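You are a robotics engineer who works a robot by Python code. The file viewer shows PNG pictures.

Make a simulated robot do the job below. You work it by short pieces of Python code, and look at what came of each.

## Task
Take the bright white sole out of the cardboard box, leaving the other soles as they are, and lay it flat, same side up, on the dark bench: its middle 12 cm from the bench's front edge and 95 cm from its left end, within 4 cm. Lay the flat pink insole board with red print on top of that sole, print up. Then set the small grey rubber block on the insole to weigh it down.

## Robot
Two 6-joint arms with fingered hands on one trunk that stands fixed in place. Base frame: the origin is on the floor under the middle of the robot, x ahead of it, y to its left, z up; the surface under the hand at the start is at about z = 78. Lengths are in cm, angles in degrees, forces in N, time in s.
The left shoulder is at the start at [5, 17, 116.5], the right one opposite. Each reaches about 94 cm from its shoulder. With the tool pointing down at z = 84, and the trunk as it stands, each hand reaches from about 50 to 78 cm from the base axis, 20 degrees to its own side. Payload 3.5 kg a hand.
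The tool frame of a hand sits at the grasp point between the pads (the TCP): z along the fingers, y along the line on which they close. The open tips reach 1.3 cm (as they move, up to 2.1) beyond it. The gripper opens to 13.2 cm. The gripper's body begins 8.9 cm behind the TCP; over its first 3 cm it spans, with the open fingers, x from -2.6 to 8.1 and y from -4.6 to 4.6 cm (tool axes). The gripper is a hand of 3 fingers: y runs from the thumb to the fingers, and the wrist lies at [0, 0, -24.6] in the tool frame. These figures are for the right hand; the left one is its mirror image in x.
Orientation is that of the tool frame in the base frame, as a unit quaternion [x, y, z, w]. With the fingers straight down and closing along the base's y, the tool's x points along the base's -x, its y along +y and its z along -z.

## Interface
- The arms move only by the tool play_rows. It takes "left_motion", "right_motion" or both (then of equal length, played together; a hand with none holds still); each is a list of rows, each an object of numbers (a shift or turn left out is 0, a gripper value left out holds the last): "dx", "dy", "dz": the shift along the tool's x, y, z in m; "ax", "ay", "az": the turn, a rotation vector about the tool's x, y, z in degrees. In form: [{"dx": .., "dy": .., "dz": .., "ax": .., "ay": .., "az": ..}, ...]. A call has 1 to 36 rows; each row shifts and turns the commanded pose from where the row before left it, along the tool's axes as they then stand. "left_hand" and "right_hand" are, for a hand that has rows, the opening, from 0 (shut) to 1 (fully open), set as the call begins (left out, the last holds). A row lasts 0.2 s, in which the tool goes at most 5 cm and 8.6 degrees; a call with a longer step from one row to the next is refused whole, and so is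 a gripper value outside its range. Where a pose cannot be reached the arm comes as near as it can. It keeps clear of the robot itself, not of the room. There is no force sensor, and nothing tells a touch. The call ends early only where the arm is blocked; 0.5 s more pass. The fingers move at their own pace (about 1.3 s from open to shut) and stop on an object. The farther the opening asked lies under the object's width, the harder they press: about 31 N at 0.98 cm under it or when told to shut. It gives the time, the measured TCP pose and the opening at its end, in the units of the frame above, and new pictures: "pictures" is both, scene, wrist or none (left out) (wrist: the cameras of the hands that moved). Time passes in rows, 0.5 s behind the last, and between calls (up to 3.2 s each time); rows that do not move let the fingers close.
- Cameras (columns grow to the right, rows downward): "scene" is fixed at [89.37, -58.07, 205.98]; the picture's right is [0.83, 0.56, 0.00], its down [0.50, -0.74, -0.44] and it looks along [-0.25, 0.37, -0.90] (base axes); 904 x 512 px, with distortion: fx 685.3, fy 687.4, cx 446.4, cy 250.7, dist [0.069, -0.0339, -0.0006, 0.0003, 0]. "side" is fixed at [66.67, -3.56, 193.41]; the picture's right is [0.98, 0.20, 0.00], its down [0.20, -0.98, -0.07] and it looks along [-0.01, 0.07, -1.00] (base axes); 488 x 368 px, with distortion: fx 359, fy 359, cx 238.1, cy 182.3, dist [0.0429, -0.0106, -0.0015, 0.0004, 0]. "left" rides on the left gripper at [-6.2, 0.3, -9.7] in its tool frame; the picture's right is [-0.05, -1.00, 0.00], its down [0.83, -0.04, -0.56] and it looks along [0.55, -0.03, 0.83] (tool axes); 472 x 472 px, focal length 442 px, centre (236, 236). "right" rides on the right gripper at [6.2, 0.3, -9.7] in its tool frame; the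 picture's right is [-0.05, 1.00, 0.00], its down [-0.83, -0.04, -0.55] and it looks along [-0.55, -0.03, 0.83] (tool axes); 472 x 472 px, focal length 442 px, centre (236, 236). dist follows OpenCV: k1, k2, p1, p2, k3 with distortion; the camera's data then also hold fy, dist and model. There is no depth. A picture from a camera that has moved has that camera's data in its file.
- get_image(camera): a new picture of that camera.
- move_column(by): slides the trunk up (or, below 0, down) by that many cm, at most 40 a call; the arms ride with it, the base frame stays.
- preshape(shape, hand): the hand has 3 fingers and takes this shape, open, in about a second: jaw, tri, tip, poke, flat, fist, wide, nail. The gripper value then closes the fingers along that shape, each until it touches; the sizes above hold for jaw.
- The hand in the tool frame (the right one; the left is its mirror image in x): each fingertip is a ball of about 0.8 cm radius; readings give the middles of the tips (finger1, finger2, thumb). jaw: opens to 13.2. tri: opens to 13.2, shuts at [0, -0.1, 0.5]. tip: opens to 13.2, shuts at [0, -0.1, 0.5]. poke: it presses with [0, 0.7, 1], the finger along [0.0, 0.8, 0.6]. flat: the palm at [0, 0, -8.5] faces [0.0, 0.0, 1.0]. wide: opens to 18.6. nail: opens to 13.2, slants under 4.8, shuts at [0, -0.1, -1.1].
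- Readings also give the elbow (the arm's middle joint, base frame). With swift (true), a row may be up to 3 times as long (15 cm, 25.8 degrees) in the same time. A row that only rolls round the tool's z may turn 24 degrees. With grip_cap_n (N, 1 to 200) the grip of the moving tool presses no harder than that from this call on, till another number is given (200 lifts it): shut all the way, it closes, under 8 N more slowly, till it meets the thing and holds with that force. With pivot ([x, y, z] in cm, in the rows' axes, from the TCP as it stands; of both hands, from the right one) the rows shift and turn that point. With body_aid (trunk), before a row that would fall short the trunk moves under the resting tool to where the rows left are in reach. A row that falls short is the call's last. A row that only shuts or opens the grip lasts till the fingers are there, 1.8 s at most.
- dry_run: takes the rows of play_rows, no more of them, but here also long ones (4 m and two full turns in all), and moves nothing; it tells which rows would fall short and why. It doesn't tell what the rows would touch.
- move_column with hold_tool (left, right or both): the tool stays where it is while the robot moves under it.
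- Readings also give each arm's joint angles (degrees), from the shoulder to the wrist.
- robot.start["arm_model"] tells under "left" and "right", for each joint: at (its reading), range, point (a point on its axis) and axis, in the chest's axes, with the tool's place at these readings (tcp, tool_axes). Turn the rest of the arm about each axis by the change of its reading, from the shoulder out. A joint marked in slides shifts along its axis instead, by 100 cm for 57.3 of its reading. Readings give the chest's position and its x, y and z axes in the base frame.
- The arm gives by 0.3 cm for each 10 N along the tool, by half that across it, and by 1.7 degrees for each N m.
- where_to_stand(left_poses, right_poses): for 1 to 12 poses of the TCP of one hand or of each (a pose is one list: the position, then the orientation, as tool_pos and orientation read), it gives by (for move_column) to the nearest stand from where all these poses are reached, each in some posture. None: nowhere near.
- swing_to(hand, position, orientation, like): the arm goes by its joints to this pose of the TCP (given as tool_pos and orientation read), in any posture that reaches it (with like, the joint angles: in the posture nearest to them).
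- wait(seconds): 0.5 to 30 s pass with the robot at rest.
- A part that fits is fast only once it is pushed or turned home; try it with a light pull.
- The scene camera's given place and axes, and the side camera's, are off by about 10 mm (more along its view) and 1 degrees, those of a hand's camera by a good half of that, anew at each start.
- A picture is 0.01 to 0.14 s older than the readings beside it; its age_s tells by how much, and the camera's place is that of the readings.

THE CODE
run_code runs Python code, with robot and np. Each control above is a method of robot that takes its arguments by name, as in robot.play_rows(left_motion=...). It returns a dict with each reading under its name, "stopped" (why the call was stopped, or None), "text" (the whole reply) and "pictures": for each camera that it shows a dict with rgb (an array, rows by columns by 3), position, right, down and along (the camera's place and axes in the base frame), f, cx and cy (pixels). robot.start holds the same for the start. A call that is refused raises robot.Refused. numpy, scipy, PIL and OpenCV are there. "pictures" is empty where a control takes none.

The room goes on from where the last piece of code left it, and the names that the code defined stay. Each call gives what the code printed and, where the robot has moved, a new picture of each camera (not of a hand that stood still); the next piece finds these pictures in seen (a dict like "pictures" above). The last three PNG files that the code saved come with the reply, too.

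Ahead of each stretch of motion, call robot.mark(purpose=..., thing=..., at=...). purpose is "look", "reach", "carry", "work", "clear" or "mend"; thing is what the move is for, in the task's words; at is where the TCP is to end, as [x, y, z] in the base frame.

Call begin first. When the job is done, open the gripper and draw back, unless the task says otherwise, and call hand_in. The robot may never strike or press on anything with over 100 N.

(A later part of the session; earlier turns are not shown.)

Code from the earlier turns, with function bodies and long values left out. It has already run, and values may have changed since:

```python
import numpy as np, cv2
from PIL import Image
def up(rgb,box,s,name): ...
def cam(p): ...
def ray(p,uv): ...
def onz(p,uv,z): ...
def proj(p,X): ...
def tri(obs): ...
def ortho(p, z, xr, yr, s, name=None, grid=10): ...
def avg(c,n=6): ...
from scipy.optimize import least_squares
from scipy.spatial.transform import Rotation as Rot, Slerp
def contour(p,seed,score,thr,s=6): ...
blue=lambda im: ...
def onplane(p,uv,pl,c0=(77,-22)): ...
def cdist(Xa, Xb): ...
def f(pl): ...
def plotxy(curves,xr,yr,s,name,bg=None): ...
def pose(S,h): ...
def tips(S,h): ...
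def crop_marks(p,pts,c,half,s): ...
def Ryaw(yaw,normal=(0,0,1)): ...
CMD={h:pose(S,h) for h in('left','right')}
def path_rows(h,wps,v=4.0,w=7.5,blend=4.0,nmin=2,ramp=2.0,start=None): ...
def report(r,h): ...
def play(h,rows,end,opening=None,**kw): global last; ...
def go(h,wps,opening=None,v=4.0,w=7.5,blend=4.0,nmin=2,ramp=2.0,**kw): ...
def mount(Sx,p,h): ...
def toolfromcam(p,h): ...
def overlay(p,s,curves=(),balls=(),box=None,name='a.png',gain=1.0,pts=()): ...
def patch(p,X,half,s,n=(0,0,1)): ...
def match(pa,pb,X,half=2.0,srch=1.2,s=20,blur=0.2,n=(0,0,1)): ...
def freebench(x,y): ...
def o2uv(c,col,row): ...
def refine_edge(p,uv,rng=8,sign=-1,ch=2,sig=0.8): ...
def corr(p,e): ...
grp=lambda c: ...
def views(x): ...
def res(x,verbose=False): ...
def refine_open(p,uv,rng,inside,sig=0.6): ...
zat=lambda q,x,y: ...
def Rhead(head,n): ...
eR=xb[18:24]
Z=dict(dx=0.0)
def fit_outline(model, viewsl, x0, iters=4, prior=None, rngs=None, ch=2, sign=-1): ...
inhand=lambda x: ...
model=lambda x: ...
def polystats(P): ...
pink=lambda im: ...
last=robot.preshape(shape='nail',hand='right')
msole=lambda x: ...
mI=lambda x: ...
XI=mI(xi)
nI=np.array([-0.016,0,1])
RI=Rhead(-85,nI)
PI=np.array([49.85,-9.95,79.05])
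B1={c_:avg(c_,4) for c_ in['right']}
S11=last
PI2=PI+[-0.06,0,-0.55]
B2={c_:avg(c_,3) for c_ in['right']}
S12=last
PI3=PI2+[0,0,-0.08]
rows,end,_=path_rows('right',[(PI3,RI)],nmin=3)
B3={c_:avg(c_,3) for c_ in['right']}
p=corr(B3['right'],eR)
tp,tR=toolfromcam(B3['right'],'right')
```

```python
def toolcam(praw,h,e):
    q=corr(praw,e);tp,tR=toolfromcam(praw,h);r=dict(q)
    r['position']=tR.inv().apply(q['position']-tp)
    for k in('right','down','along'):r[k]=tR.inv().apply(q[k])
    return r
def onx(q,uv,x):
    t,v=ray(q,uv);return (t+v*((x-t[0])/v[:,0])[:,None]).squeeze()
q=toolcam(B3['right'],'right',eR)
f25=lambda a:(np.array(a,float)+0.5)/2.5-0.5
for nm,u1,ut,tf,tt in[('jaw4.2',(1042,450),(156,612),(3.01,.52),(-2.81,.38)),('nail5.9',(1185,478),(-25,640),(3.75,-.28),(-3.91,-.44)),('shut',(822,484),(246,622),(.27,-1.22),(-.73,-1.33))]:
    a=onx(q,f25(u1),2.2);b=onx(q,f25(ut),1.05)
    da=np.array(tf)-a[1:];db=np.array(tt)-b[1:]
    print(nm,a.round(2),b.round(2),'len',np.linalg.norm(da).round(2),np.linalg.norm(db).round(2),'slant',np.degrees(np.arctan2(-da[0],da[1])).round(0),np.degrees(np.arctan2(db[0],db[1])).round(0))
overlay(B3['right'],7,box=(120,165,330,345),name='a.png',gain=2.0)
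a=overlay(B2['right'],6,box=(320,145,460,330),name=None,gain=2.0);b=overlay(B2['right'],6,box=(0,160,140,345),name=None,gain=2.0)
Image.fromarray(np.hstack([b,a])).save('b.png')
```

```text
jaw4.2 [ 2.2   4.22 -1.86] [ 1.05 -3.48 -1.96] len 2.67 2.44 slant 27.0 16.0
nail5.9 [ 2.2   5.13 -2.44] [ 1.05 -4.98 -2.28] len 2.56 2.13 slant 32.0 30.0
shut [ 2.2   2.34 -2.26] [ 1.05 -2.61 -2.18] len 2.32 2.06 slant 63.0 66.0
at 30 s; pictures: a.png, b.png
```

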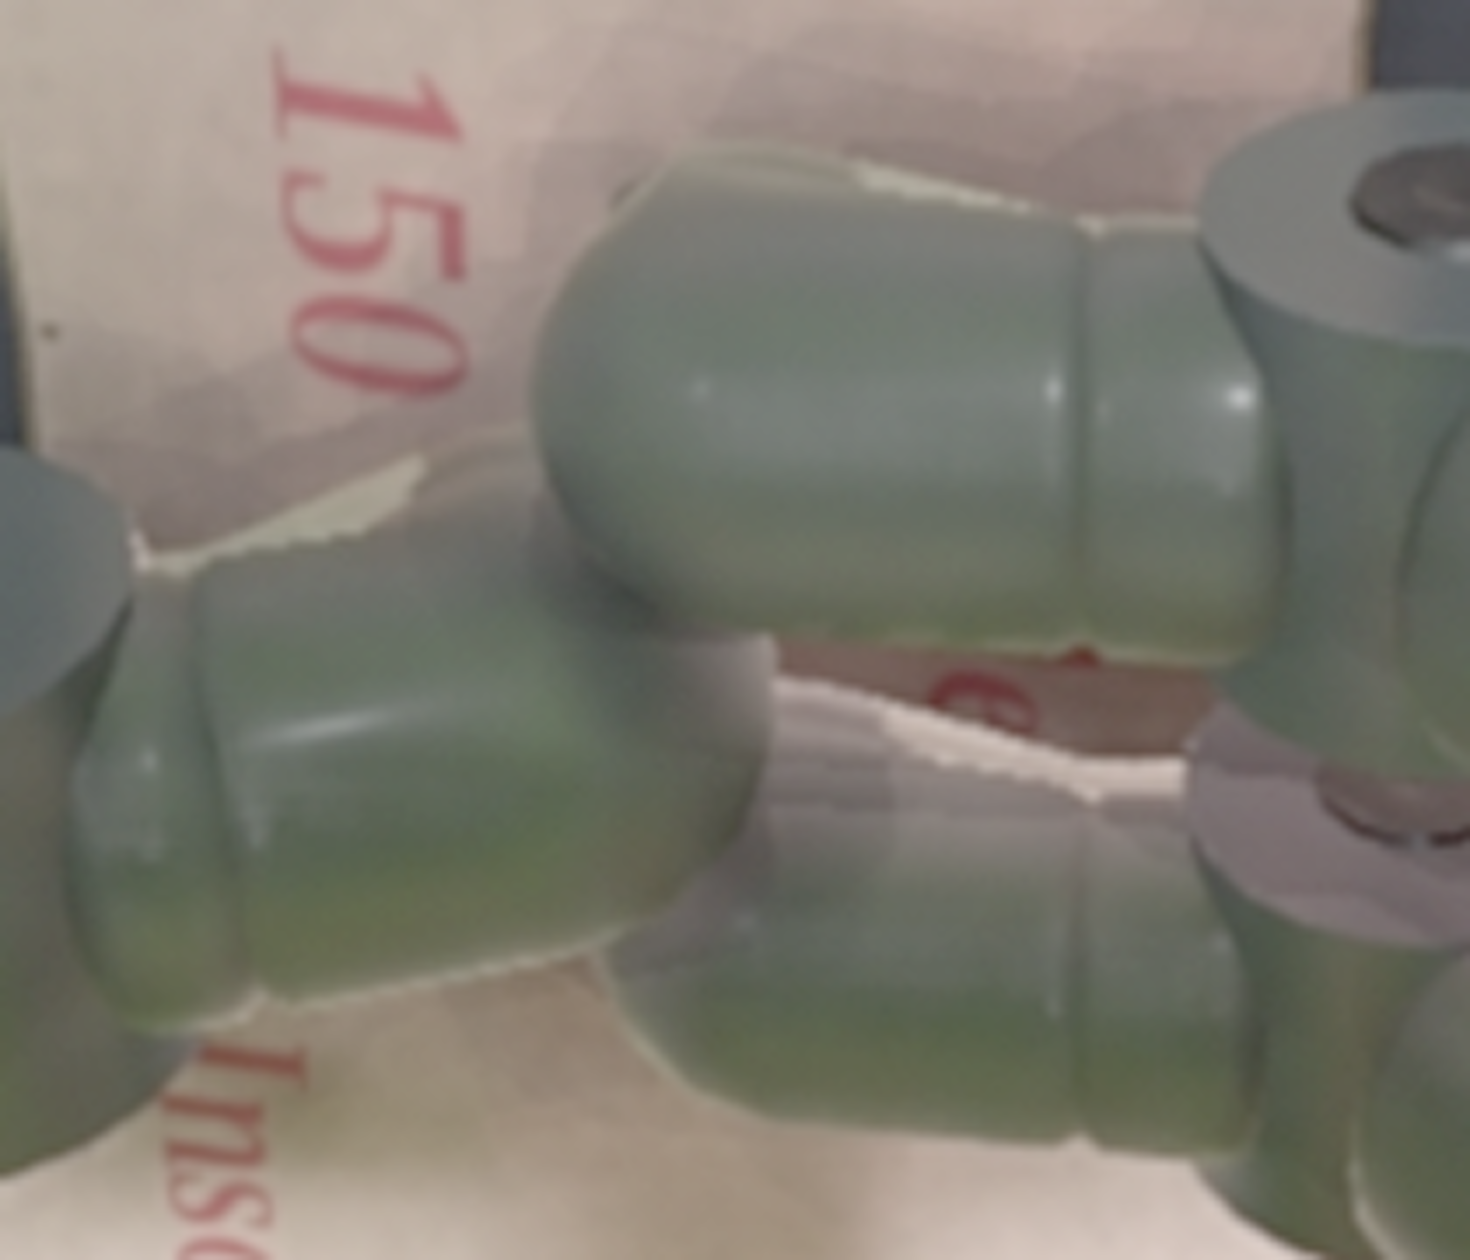

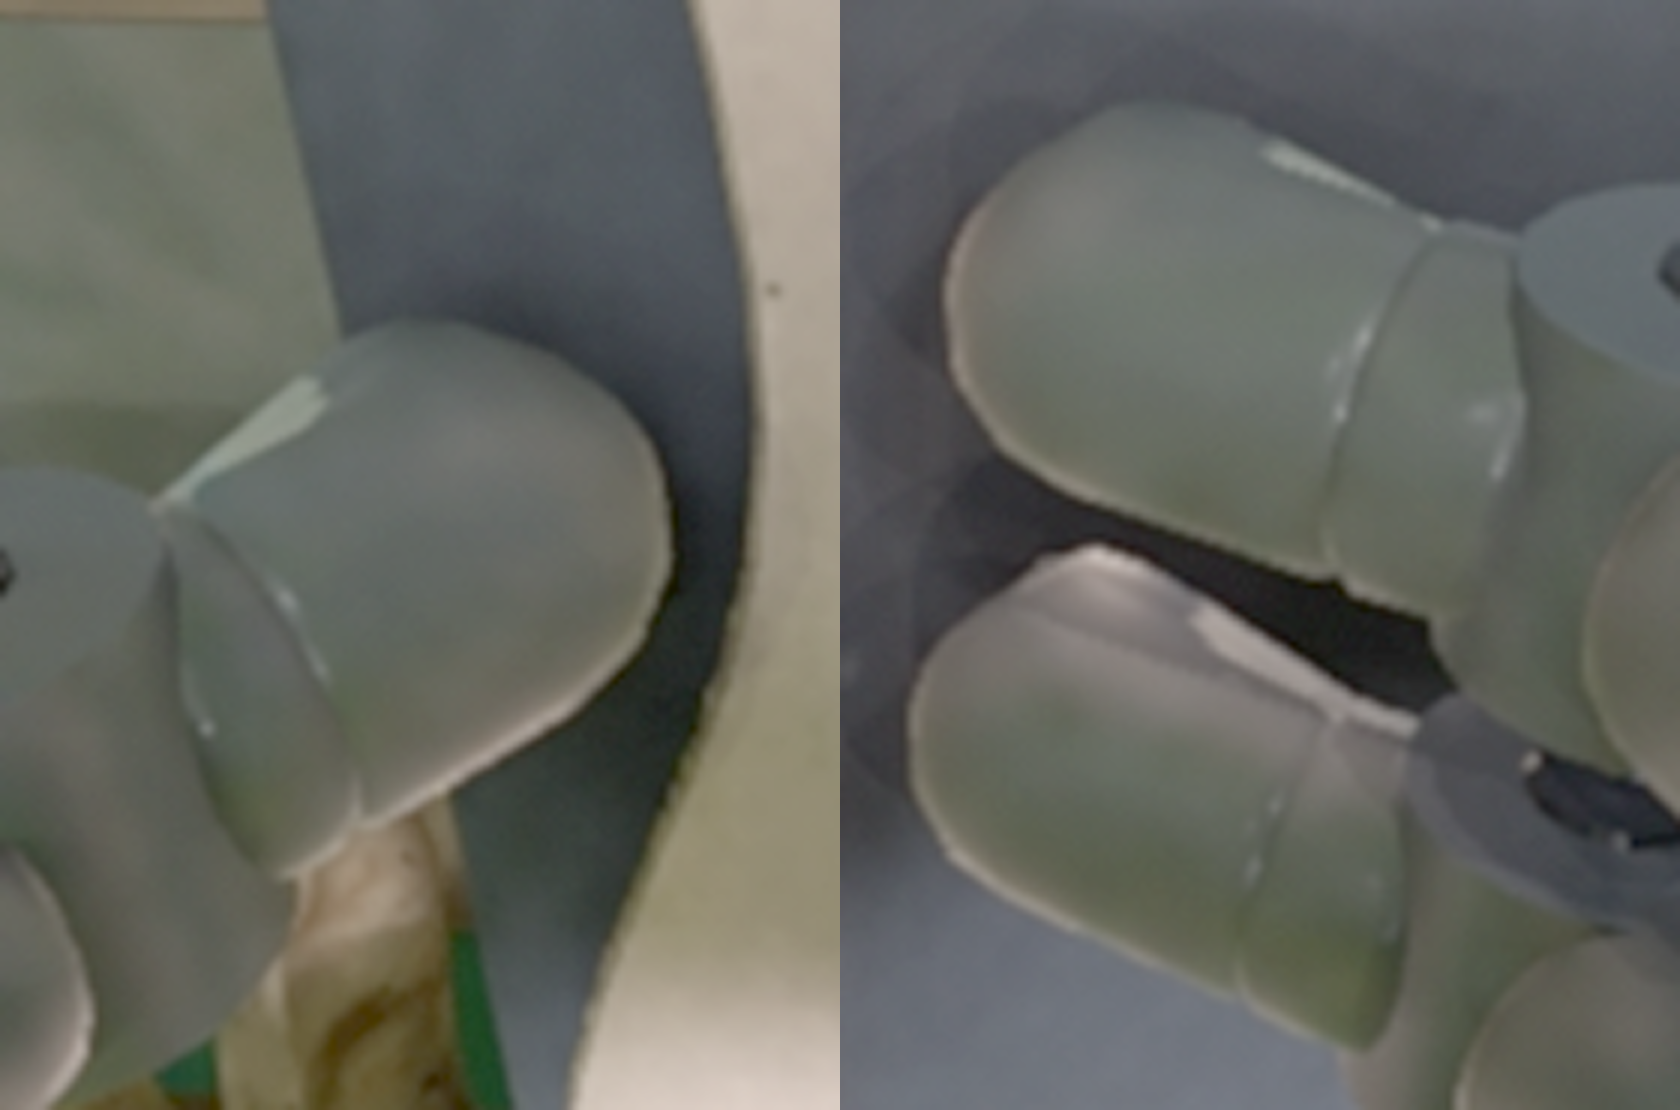

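```python
print('nail corner',[onx(q,(208.3,191.8),x).round(2) for x in(1.6,1.75,1.9)])
robot.mark(purpose='mend',thing='pink insole board',at=[49.8,-9.8,78.0])
play('right',[Z,Z],CMD['right'],opening=4.95/13.2)
B4={c_:avg(c_,3) for c_ in['right']};S14=last
p=corr(B4['right'],eR);tp,tR=toolfromcam(B4['right'],'right');print(tp.round(2))
_=overlay(p,2.5,[XI],tp+tR.apply(last['right_fingertips']),gain=1.6)
```

```text
nail corner [array([ 1.6 , -0.2 , -0.83]), array([ 1.75, -0.17, -1.11]), array([ 1.9 , -0.15, -1.39])]
right t 30.9 stopped None pos [50.   -9.7  78.53] err [0.21 0.25 0.11] rot err [ 0.21 -0.05 -0.22] open 4.96 tips [[1.2, 3.27, -0.98], [-1.28, 3.37, -1.02], [0.03, -3.36, -1.15]] J [-9.3, 73.4, 0.0, 2.9, -0.1, -72.4, 4.6] chest [-0.14, -0.28, 116.48]
[49.82 -9.87 78.34]
at 31 s; pictures: scene, right, side, a.png
```

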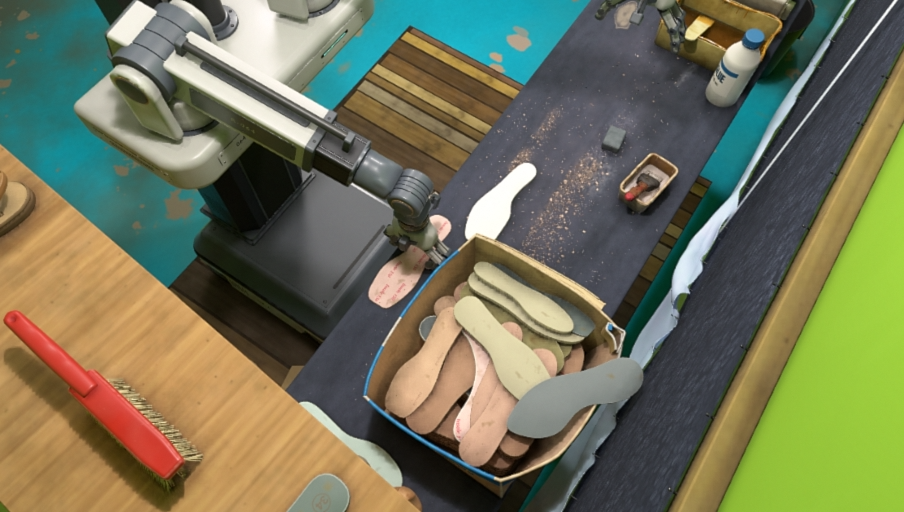

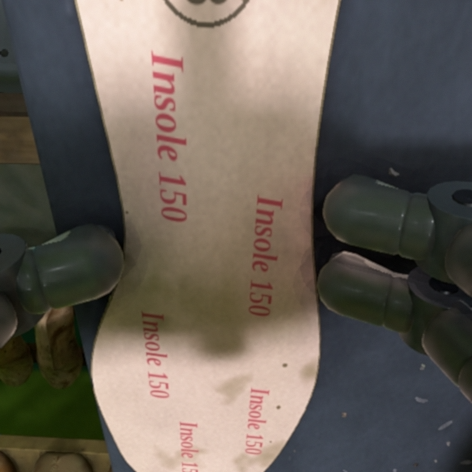

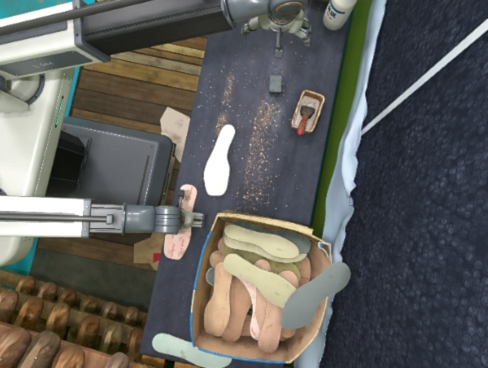

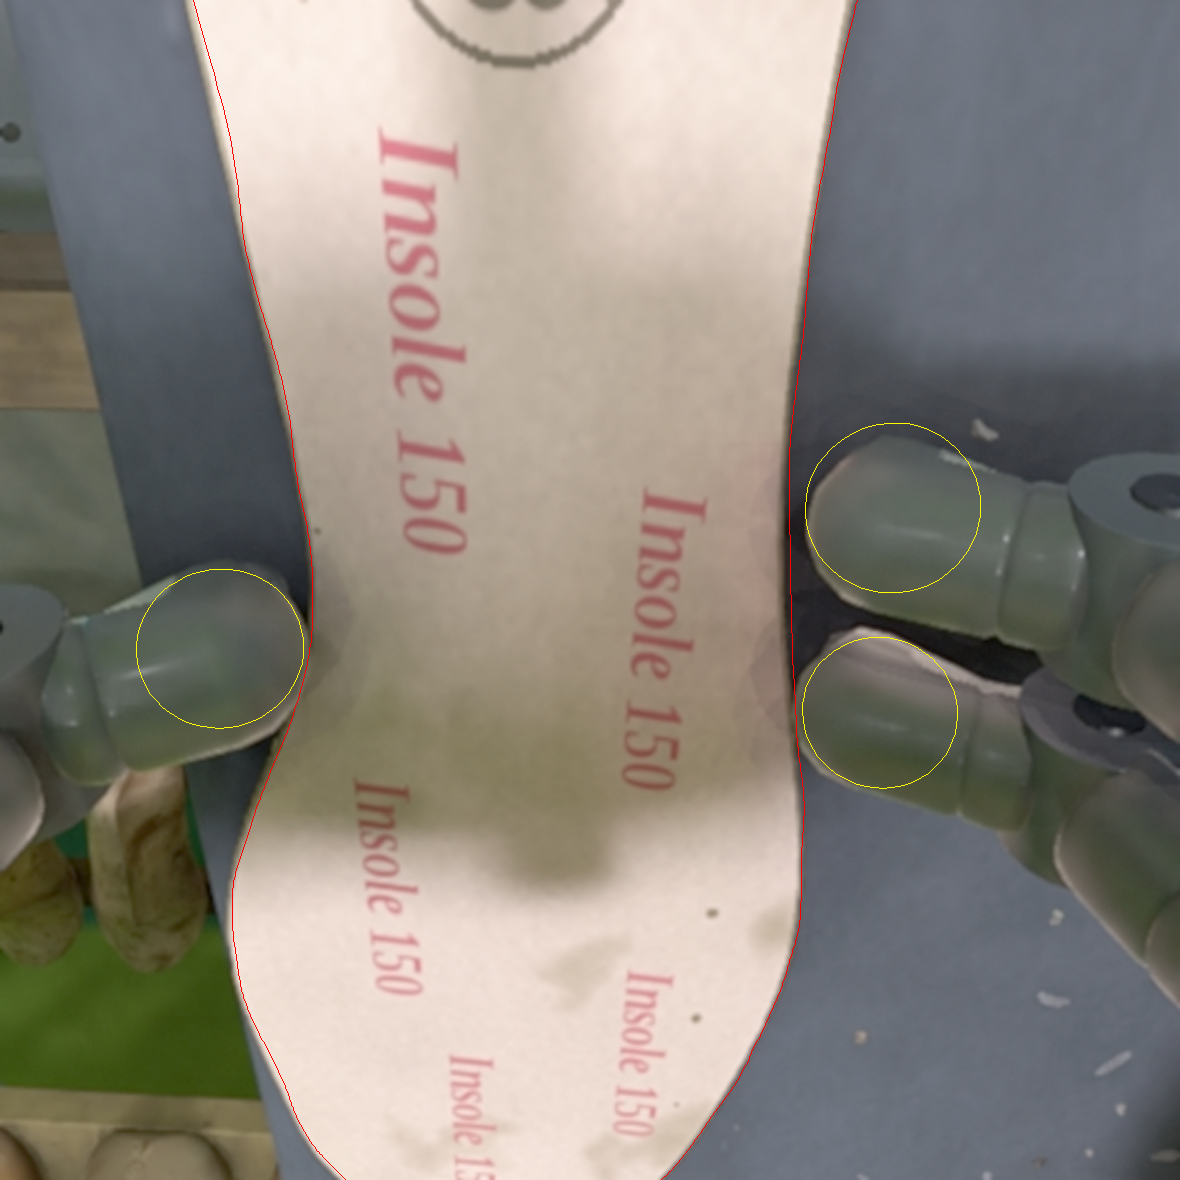

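```python
u=proj(p,XI);u2,ok=refine_edge(p,u,5,ch=0);Xe=tR.inv().apply(onz(p,u2[ok],XI[0,2])-tp)
ed=lambda x,sg:Xe[(abs(Xe[:,0]-x)<0.25)&(Xe[:,1]*sg>0),1].mean().round(2)
print('edges in tool frame: f1',ed(1.2,1),'f2',ed(-1.2,1),ed(-1.7,1),'thumb',ed(0.5,-1),ed(0,-1),ed(-0.5,-1))
sh=((ed(-1.2,1)-3.35)+(ed(0,-1)+3.36))/2;print('shift',sh)
PI4=np.r_[(PI3+RI.apply([0,sh,0]))[:2],77.72]
go('right',[(PI4,RI)],v=0.35,ramp=1)
B5={c_:avg(c_,3) for c_ in['right']};S15=last
p=corr(B5['right'],eR);tp,tR=toolfromcam(B5['right'],'right');print(tp.round(2))
_=overlay(p,2.5,[XI],tp+tR.apply(last['right_fingertips']),gain=1.6)
```

```text
edges in tool frame: f1 2.41 f2 2.53 2.59 thumb -2.62 -2.69 -2.81
shift -0.07500000000000018
right t 31.8 stopped None pos [49.69 -9.81 77.97] err [-0.03  0.15  0.25] rot err [ 0.03  0.27 -0.22] open 4.91 tips [[1.2, 3.27, -0.98], [-1.28, 3.37, -1.02], [0.05, -3.35, -1.22]] J [-9.4, 72.9, 0.0, 3.0, -0.1, -72.3, 4.6] chest [-0.28, -0.14, 116.48]
[49.72 -9.82 78.01]
at 32 s; pictures: scene, right, side, a.png
```

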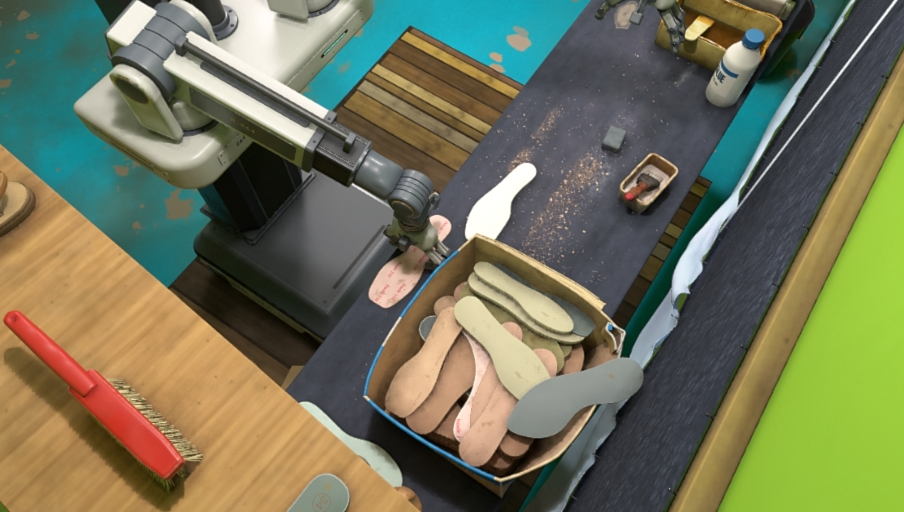

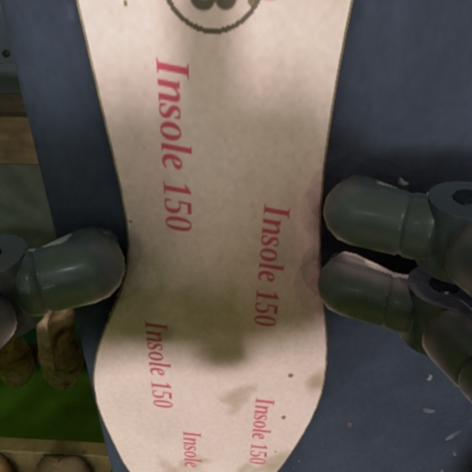

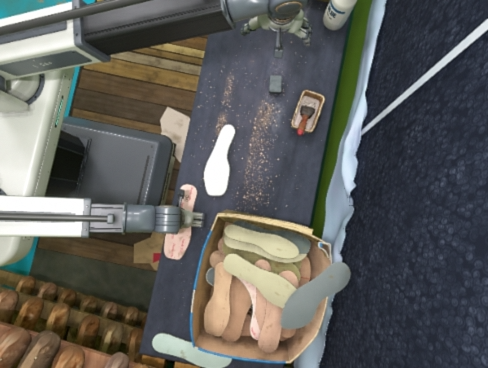

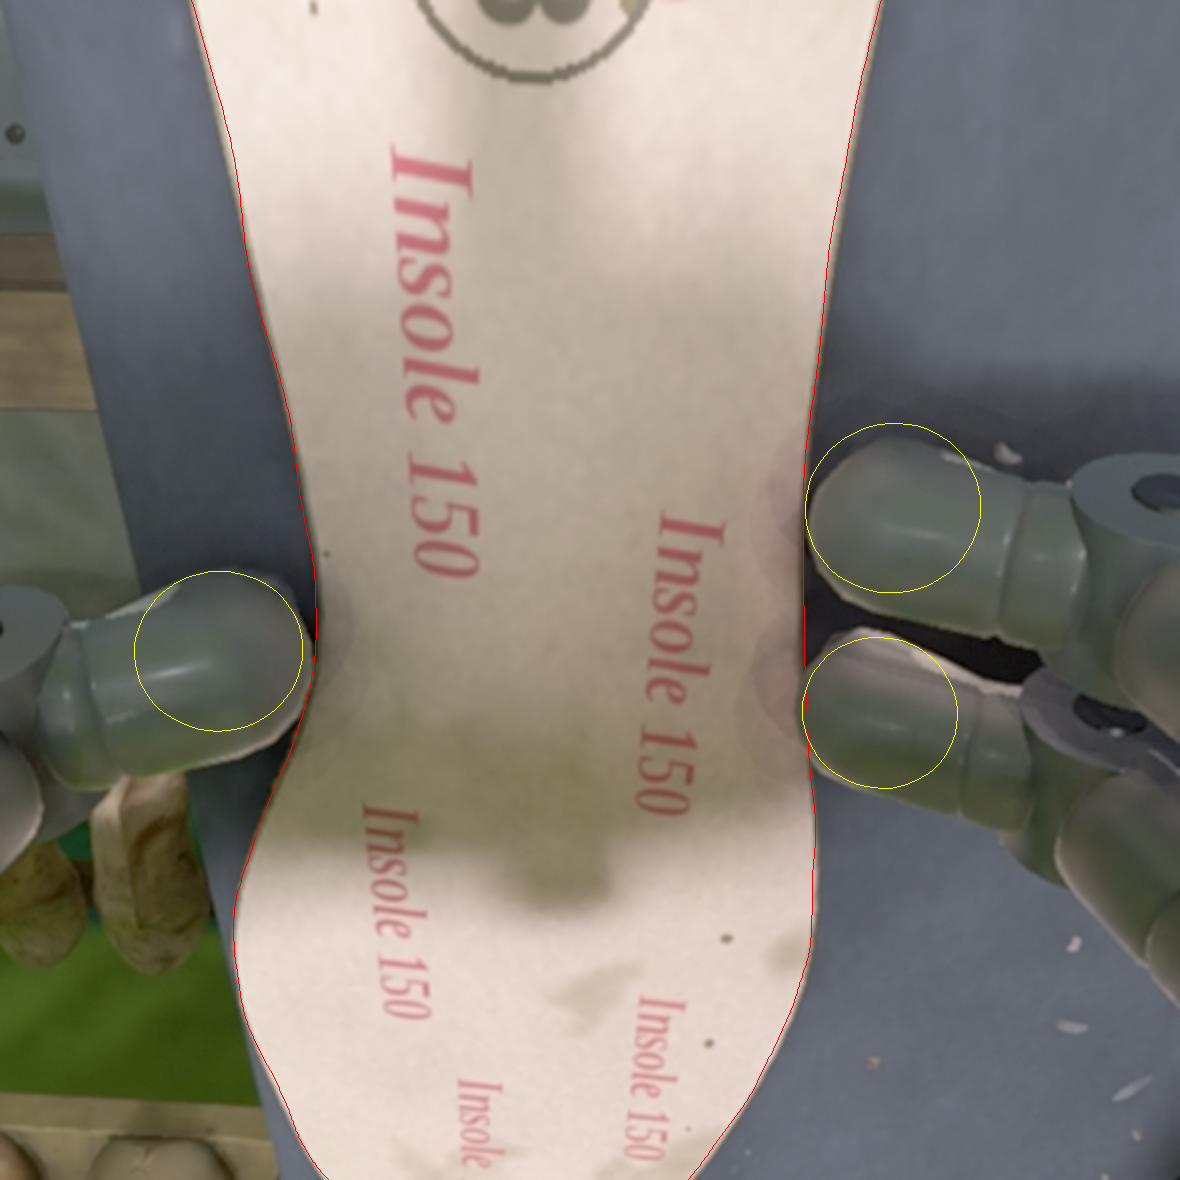

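```python
RI2=Rhead(-85,(0.0,0,1));PI5=PI4+[0,0,-0.1]
go('right',[(PI5,RI2)],nmin=1,ramp=1)
play('right',[Z]*3,CMD['right'],opening=0.0,grip_cap_n=5)
B6={c_:avg(c_,3) for c_ in['right']};S16=last
p=corr(B6['right'],eR);tp,tR=toolfromcam(B6['right'],'right');print(tp.round(2))
_=overlay(p,2.5,[XI],tp+tR.apply(last['right_fingertips']),gain=1.6)
```

```text
right t 32.5 stopped None pos [49.65 -9.81 77.93] err [-0.07  0.15  0.31] rot err [-0.26  0.39 -0.06] open 4.91 tips [[1.2, 3.27, -0.98], [-1.28, 3.37, -1.02], [0.07, -3.35, -1.16]] J [-9.4, 73.0, 0.0, 3.3, -0.2, -73.5, 4.6] chest [-0.3, -0.14, 116.47]
right t 33.3 stopped None pos [49.74 -9.83 77.81] err [0.02 0.13 0.19] rot err [-0.17  0.15 -0.22] open 4.38 tips [[1.24, 3.06, -1.0], [-1.18, 3.15, -1.02], [-0.01, -2.53, -1.24]] J [-9.4, 72.9, 0.0, 3.3, -0.2, -73.3, 4.7] chest [-0.27, -0.13, 116.46]
[49.8  -9.74 77.74]
at 33 s; pictures: scene, right, side, a.png
```

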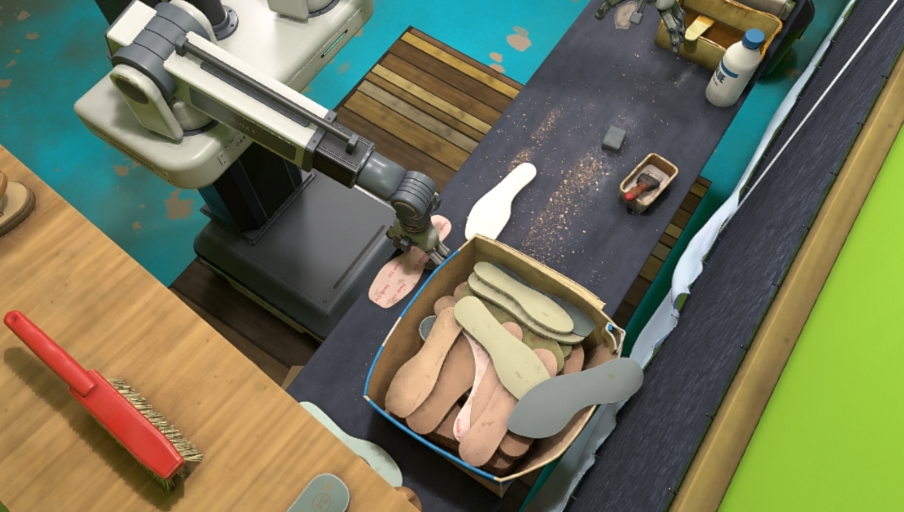

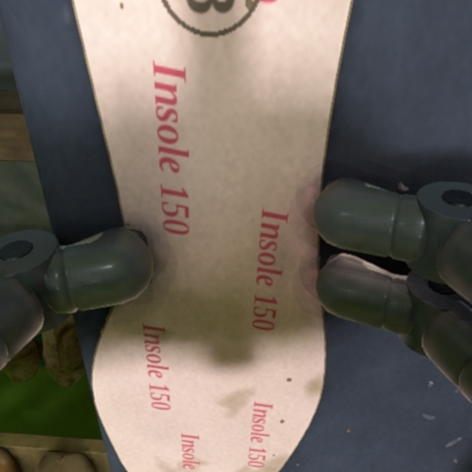

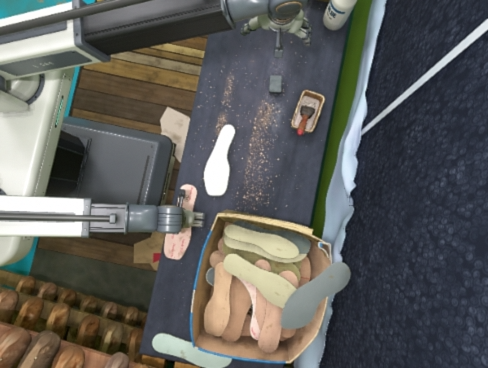

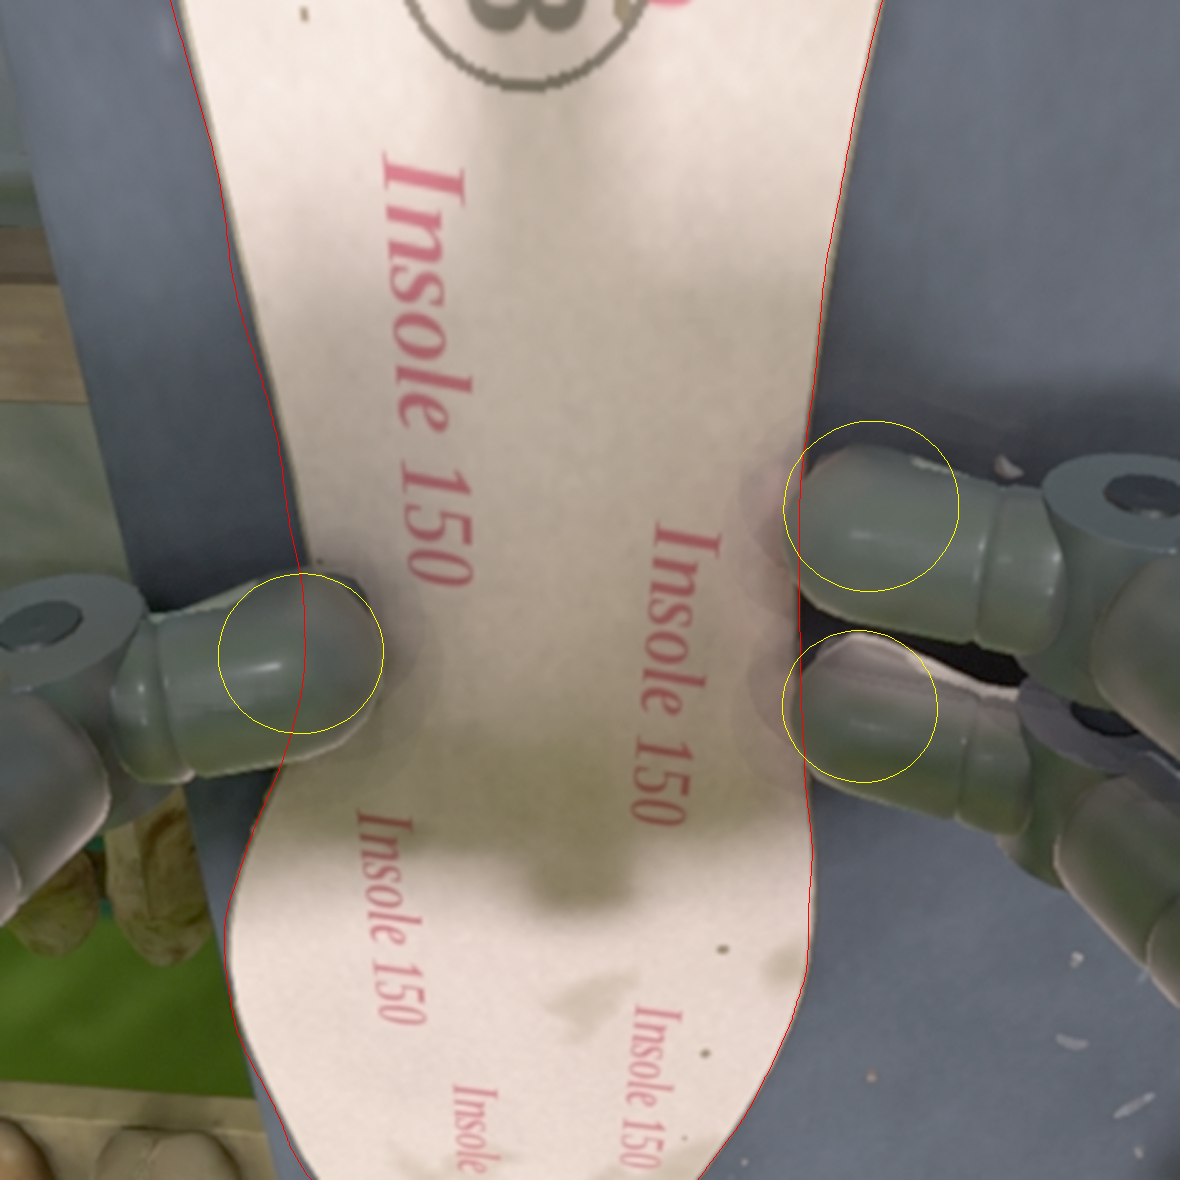

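```python
rows_=[]
for Bq in(B5,B6):
    rows_.append(np.hstack([overlay(Bq['right'],6,box=(50,205,180,320),name=None,gain=2.0),overlay(Bq['right'],6,box=(295,170,425,320),name=None,gain=2.0)[::1][:690]]))
Image.fromarray(np.vstack(rows_)).save('a.png')
# hand pose relative to the insole from its print
ref=corr(B4['right'],eR);zI=78.22
def relpose(Bq):
    p_=corr(Bq['right'],eR);Xs=[];us=[]
    for x in np.arange(47.8,52.3,0.5):
        for y in np.arange(-22,-4,0.5):
            r_=match(ref,p_,np.array([x,y,zI]),half=0.4,srch=0.4,s=40,blur=0.04)
            if r_ and r_[0]>0.93 and r_[1]>0.25 and r_[2]>2 and not(-12.5<y<-8.3 and(x<48.6 or x>51.8)): Xs.append([x,y,zI]);us.append(r_[4])
    Xs=np.array(Xs);us=np.array(us)
    r_=least_squares(lambda e:(proj(corr(p_,e),Xs)-us).ravel(),np.zeros(6),loss='soft_l1',f_scale=0.2)
    pc=corr(p_,r_.x);Rc=Rot.from_matrix(np.array([pc['right'],pc['down'],pc['along']]).T);Rq=Rot.from_matrix(np.array([q['right'],q['down'],q['along']]).T)
    R_=Rc*Rq.inv();return pc['position']-R_.apply(q['position']),R_,len(Xs),np.median(abs(r_.fun))
for nm,Bq,Sq in[('hover',B1,S11),('touch5.9',B2,S12),('open4.96',B4,S14),('touch4.9',B5,S15),('shut',B6,S16)]:
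    t_,R_,n_,e_=relpose(Bq);print(nm,t_.round(2),np.degrees((R_*RI2.inv()).as_rotvec()).round(2),n_,round(e_,2),(t_+R_.apply(Sq['right_fingertips'])).round(2).tolist())
```

```text
hover [49.86 -9.81 79.05] [ 0.17 -1.19 -0.29] 62 0.05 [[53.48, -8.24, 79.41], [53.69, -10.62, 79.45], [45.96, -10.19, 79.41]]
touch5.9 [49.82 -9.81 78.65] [ 0.18 -1.12 -0.3 ] 61 0.05 [[53.45, -8.24, 79.01], [53.66, -10.62, 79.04], [45.92, -10.2, 79.01]]
open4.96 [49.81 -9.87 78.34] [ 0.17 -1.15 -0.31] 65 0.04 [[52.95, -8.41, 79.39], [53.26, -10.88, 79.43], [46.44, -10.12, 79.42]]
touch4.9 [49.66 -9.82 77.96] [ 0.12 -0.86 -0.35] 56 0.04 [[52.81, -8.36, 78.99], [53.11, -10.82, 79.03], [46.3, -10.04, 79.13]]
shut [49.71 -9.78 77.83] [-0.11  0.13 -0.28] 48 0.05 [[52.66, -8.29, 78.82], [52.95, -10.69, 78.85], [47.19, -9.99, 79.08]]
at 33 s; pictures: a.png
```

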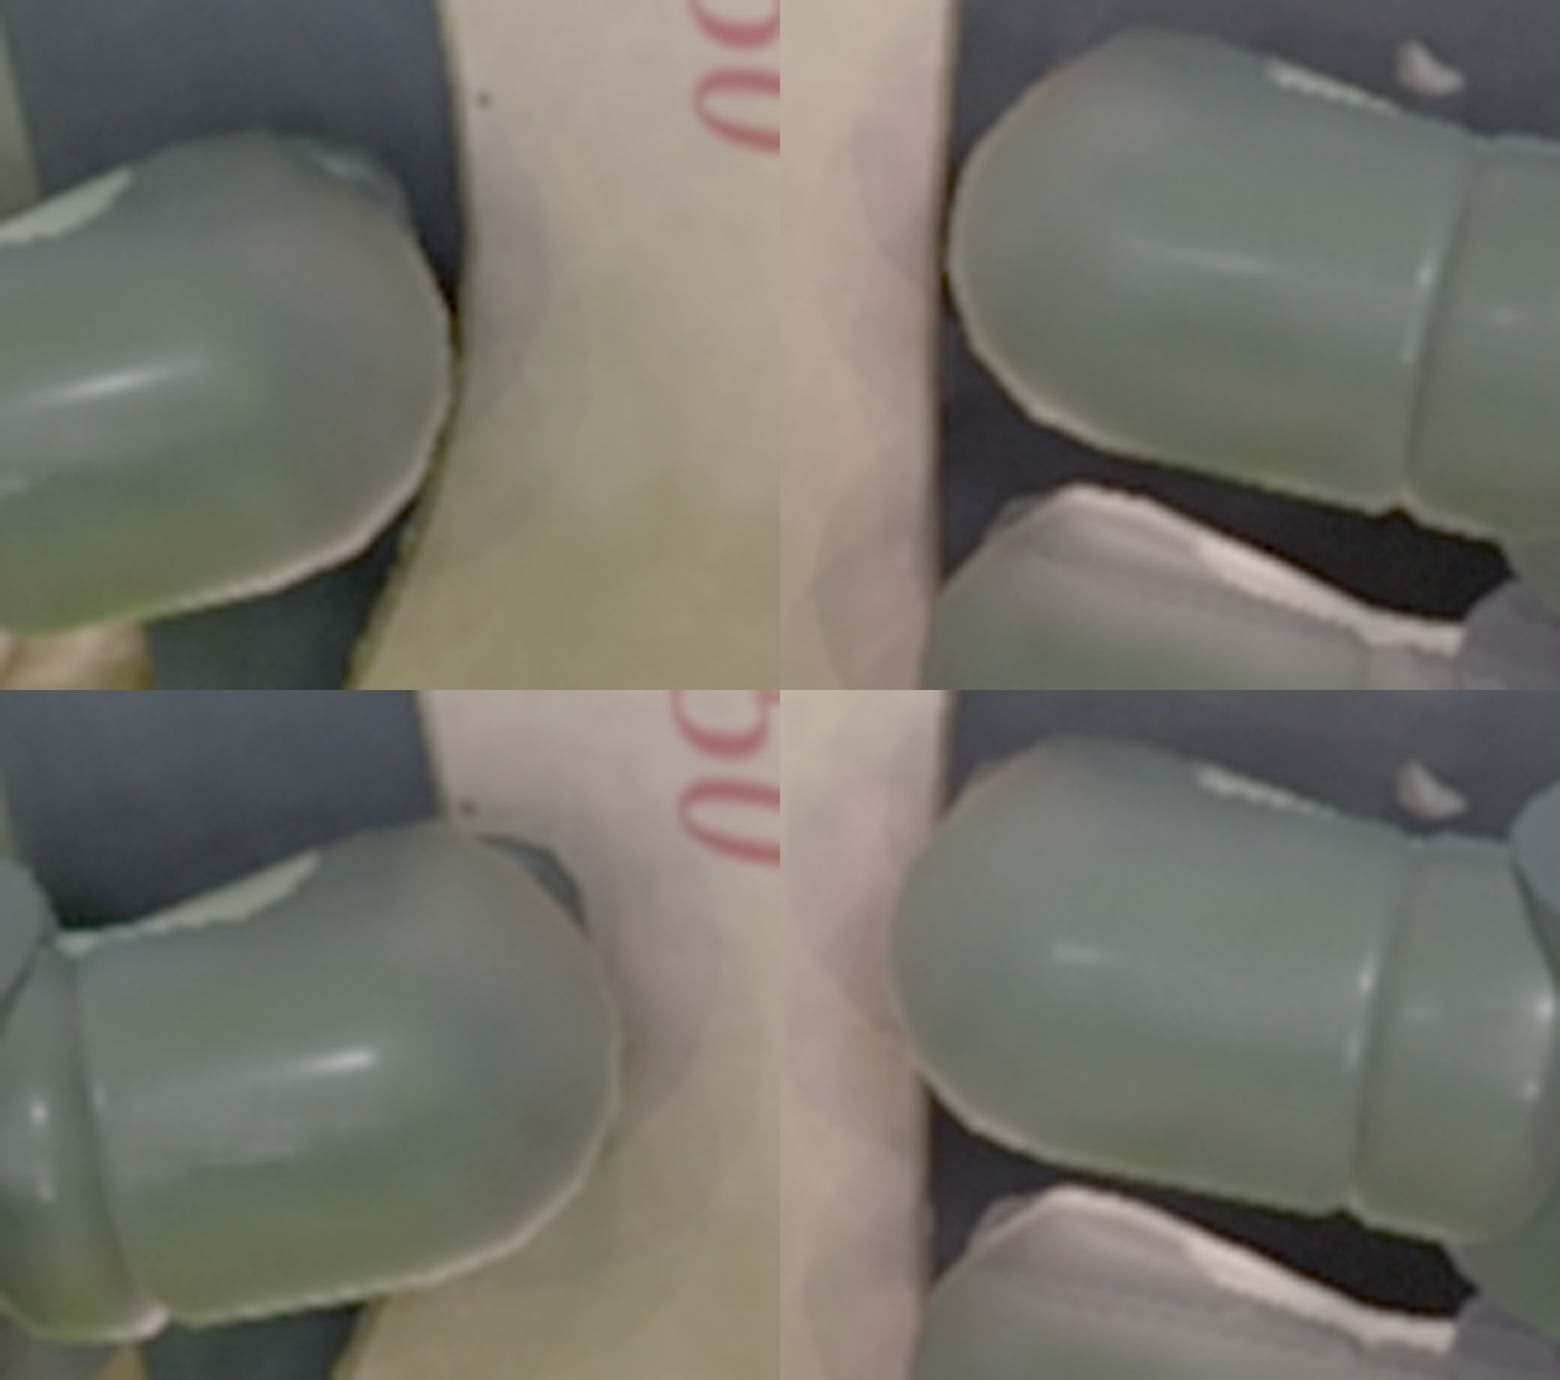

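```python
robot.mark(purpose='mend',thing='pink insole board',at=[49.6,-8.5,77.9])
go('right',[(np.r_[PI5[:2],78.55],RI2)],v=0.6,ramp=1)
RI3=Rhead(-87.5,(-0.004,0,1));PI6=np.array([49.6,-8.6,78.55])
go('right',[(PI6,RI3)],opening=5.3/13.2,v=0.8,ramp=1)
B7={c_:avg(c_,3) for c_ in['right']};S17=last
p=corr(B7['right'],eR);tp,tR=toolfromcam(B7['right'],'right');print(tp.round(2))
u=proj(p,XI);u2,ok=refine_edge(p,u,12,ch=0);Xe=tR.inv().apply(onz(p,u2[ok],XI[0,2])-tp)
print('edges in tool frame: f1',ed(1.8,1),ed(1.2,1),'f2',ed(-1.2,1),ed(-1.8,1),'thumb',ed(0.7,-1),ed(0,-1),ed(-0.7,-1))
_=overlay(p,2.5,[XI],tp+tR.apply(last['right_fingertips']),gain=1.6)
```

```text
right t 34.2 stopped None pos [49.87 -9.83 78.45] err [ 0.15  0.13 -0.1 ] rot err [-0.25  0.07 -0.22] open 3.69 tips [[1.26, 2.59, -1.11], [-1.19, 2.73, -1.03], [0.07, -2.55, -1.22]] J [-9.5, 73.6, 0.0, 3.1, -0.3, -73.7, 4.7] chest [-0.08, -0.35, 116.41]
right t 35.1 stopped None pos [49.66 -8.5  78.6 ] err [0.06 0.1  0.05] rot err [0.   0.07 0.25] open 5.17 tips [[1.18, 3.37, -0.81], [-1.15, 3.41, -0.81], [-0.05, -3.51, -0.83]] J [-11.1, 73.8, 0.0, 3.2, -0.3, -73.7, 8.5] chest [-0.09, -0.34, 116.41]
[49.63 -8.49 78.54]
edges in tool frame: f1 2.53 2.5 f2 2.55 2.63 thumb -2.53 -2.5 -2.5
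at 35 s; pictures: scene, right, side, a.png
```

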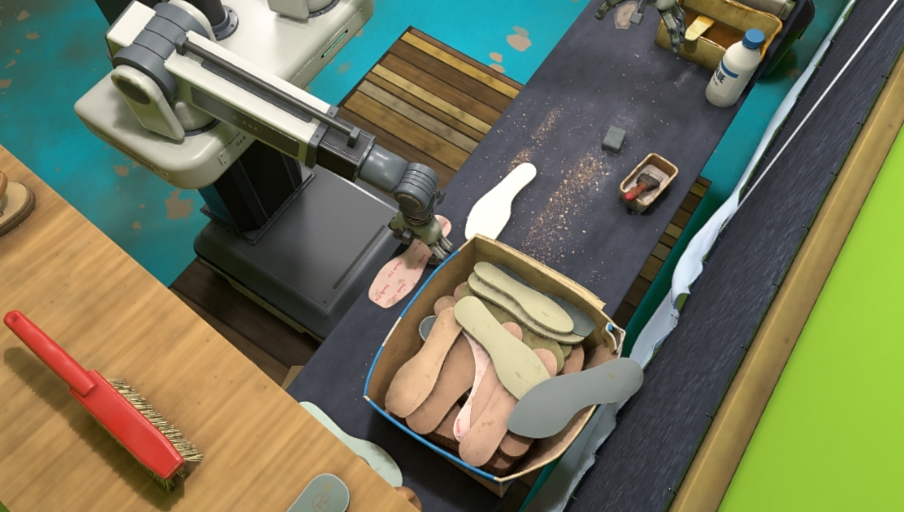

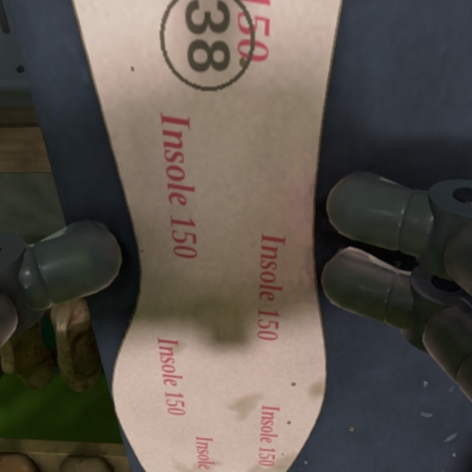

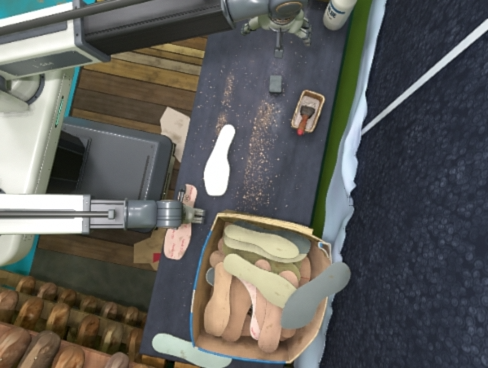

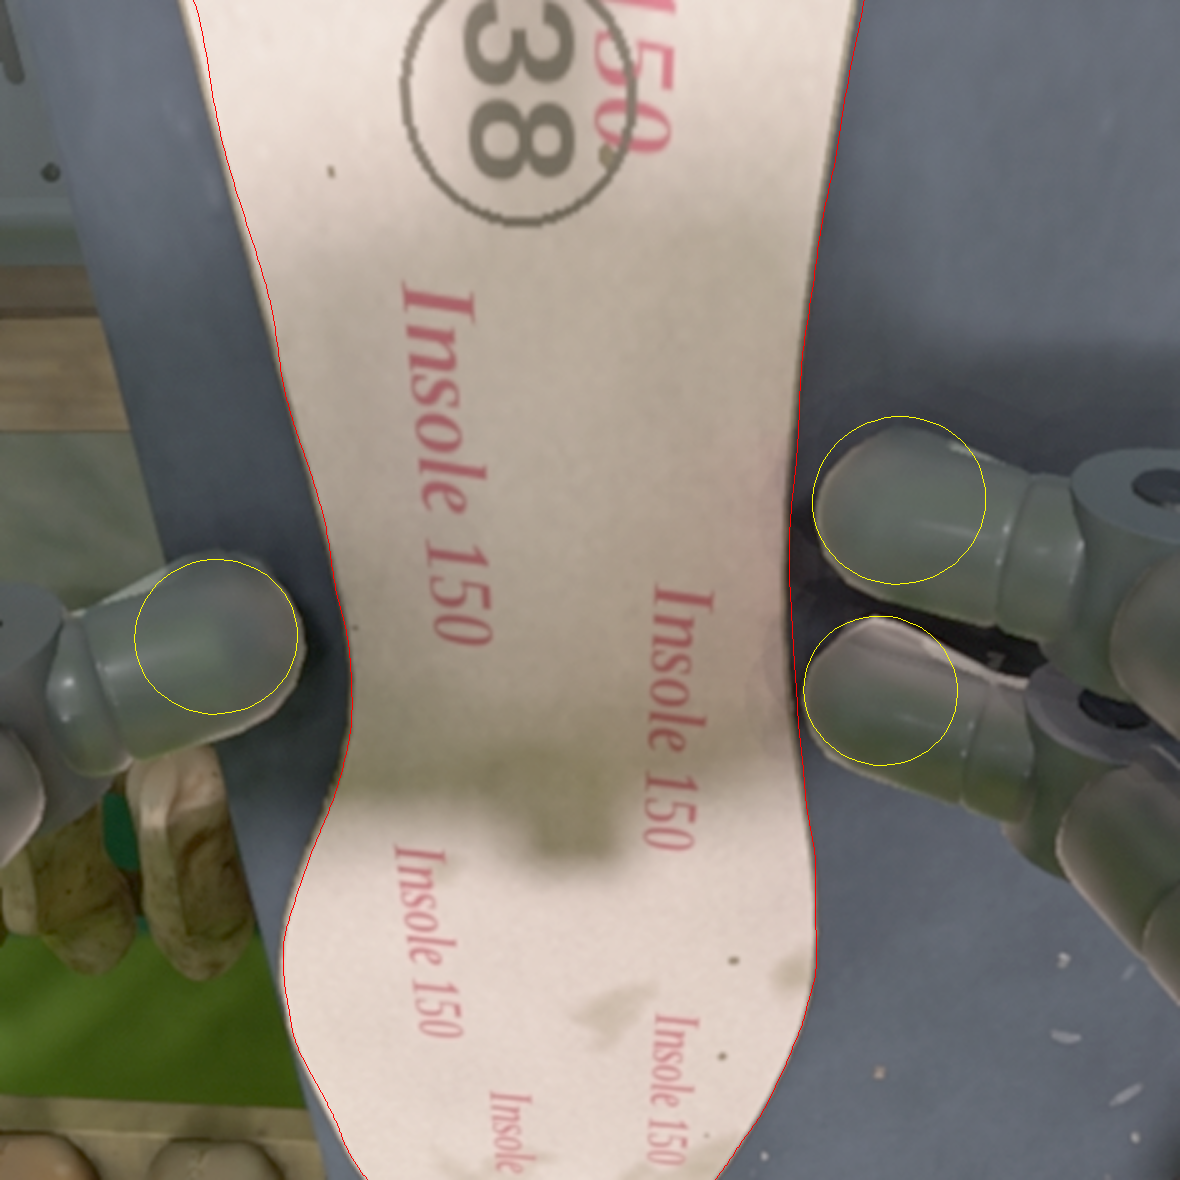

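```python
PI7=np.r_[PI6[0]-0.04,PI6[1],77.62]
go('right',[(PI7,RI3)],v=0.4,ramp=1)
B8={c_:avg(c_,3) for c_ in['right']};S18=last
for nm,Bq,Sq in[('hover',B7,S17),('touch',B8,S18)]:
    t_,R_,n_,e_=relpose(Bq);print(nm,t_.round(2),np.degrees((R_*RI3.inv()).as_rotvec()).round(2),n_,round(e_,2),(t_+R_.apply(Sq['right_fingertips'])).round(2).tolist())
p=corr(B8['right'],eR);tp,tR=toolfromcam(B8['right'],'right')
_=overlay(p,2.5,[XI],tp+tR.apply(last['right_fingertips']),gain=1.6)
```

```text
right t 36.2 stopped None pos [49.71 -8.5  77.97] err [0.15 0.1  0.35] rot err [ 0.01 -0.09  0.09] open 5.18 tips [[1.18, 3.37, -0.81], [-1.15, 3.41, -0.81], [0.06, -3.53, -0.88]] J [-11.1, 73.0, 0.0, 3.2, -0.2, -72.9, 8.4] chest [-0.14, -0.27, 116.48]
hover [49.62 -8.51 78.55] [-0.1  -0.01  0.07] 55 0.05 [[52.94, -7.18, 79.37], [53.08, -9.5, 79.37], [46.12, -8.71, 79.36]]
touch [49.58 -8.48 77.98] [-0.07 -0.14  0.1 ] 43 0.06 [[52.89, -7.15, 78.81], [53.03, -9.47, 78.81], [46.05, -8.58, 78.83]]
at 36 s; pictures: scene, right, side, a.png
```

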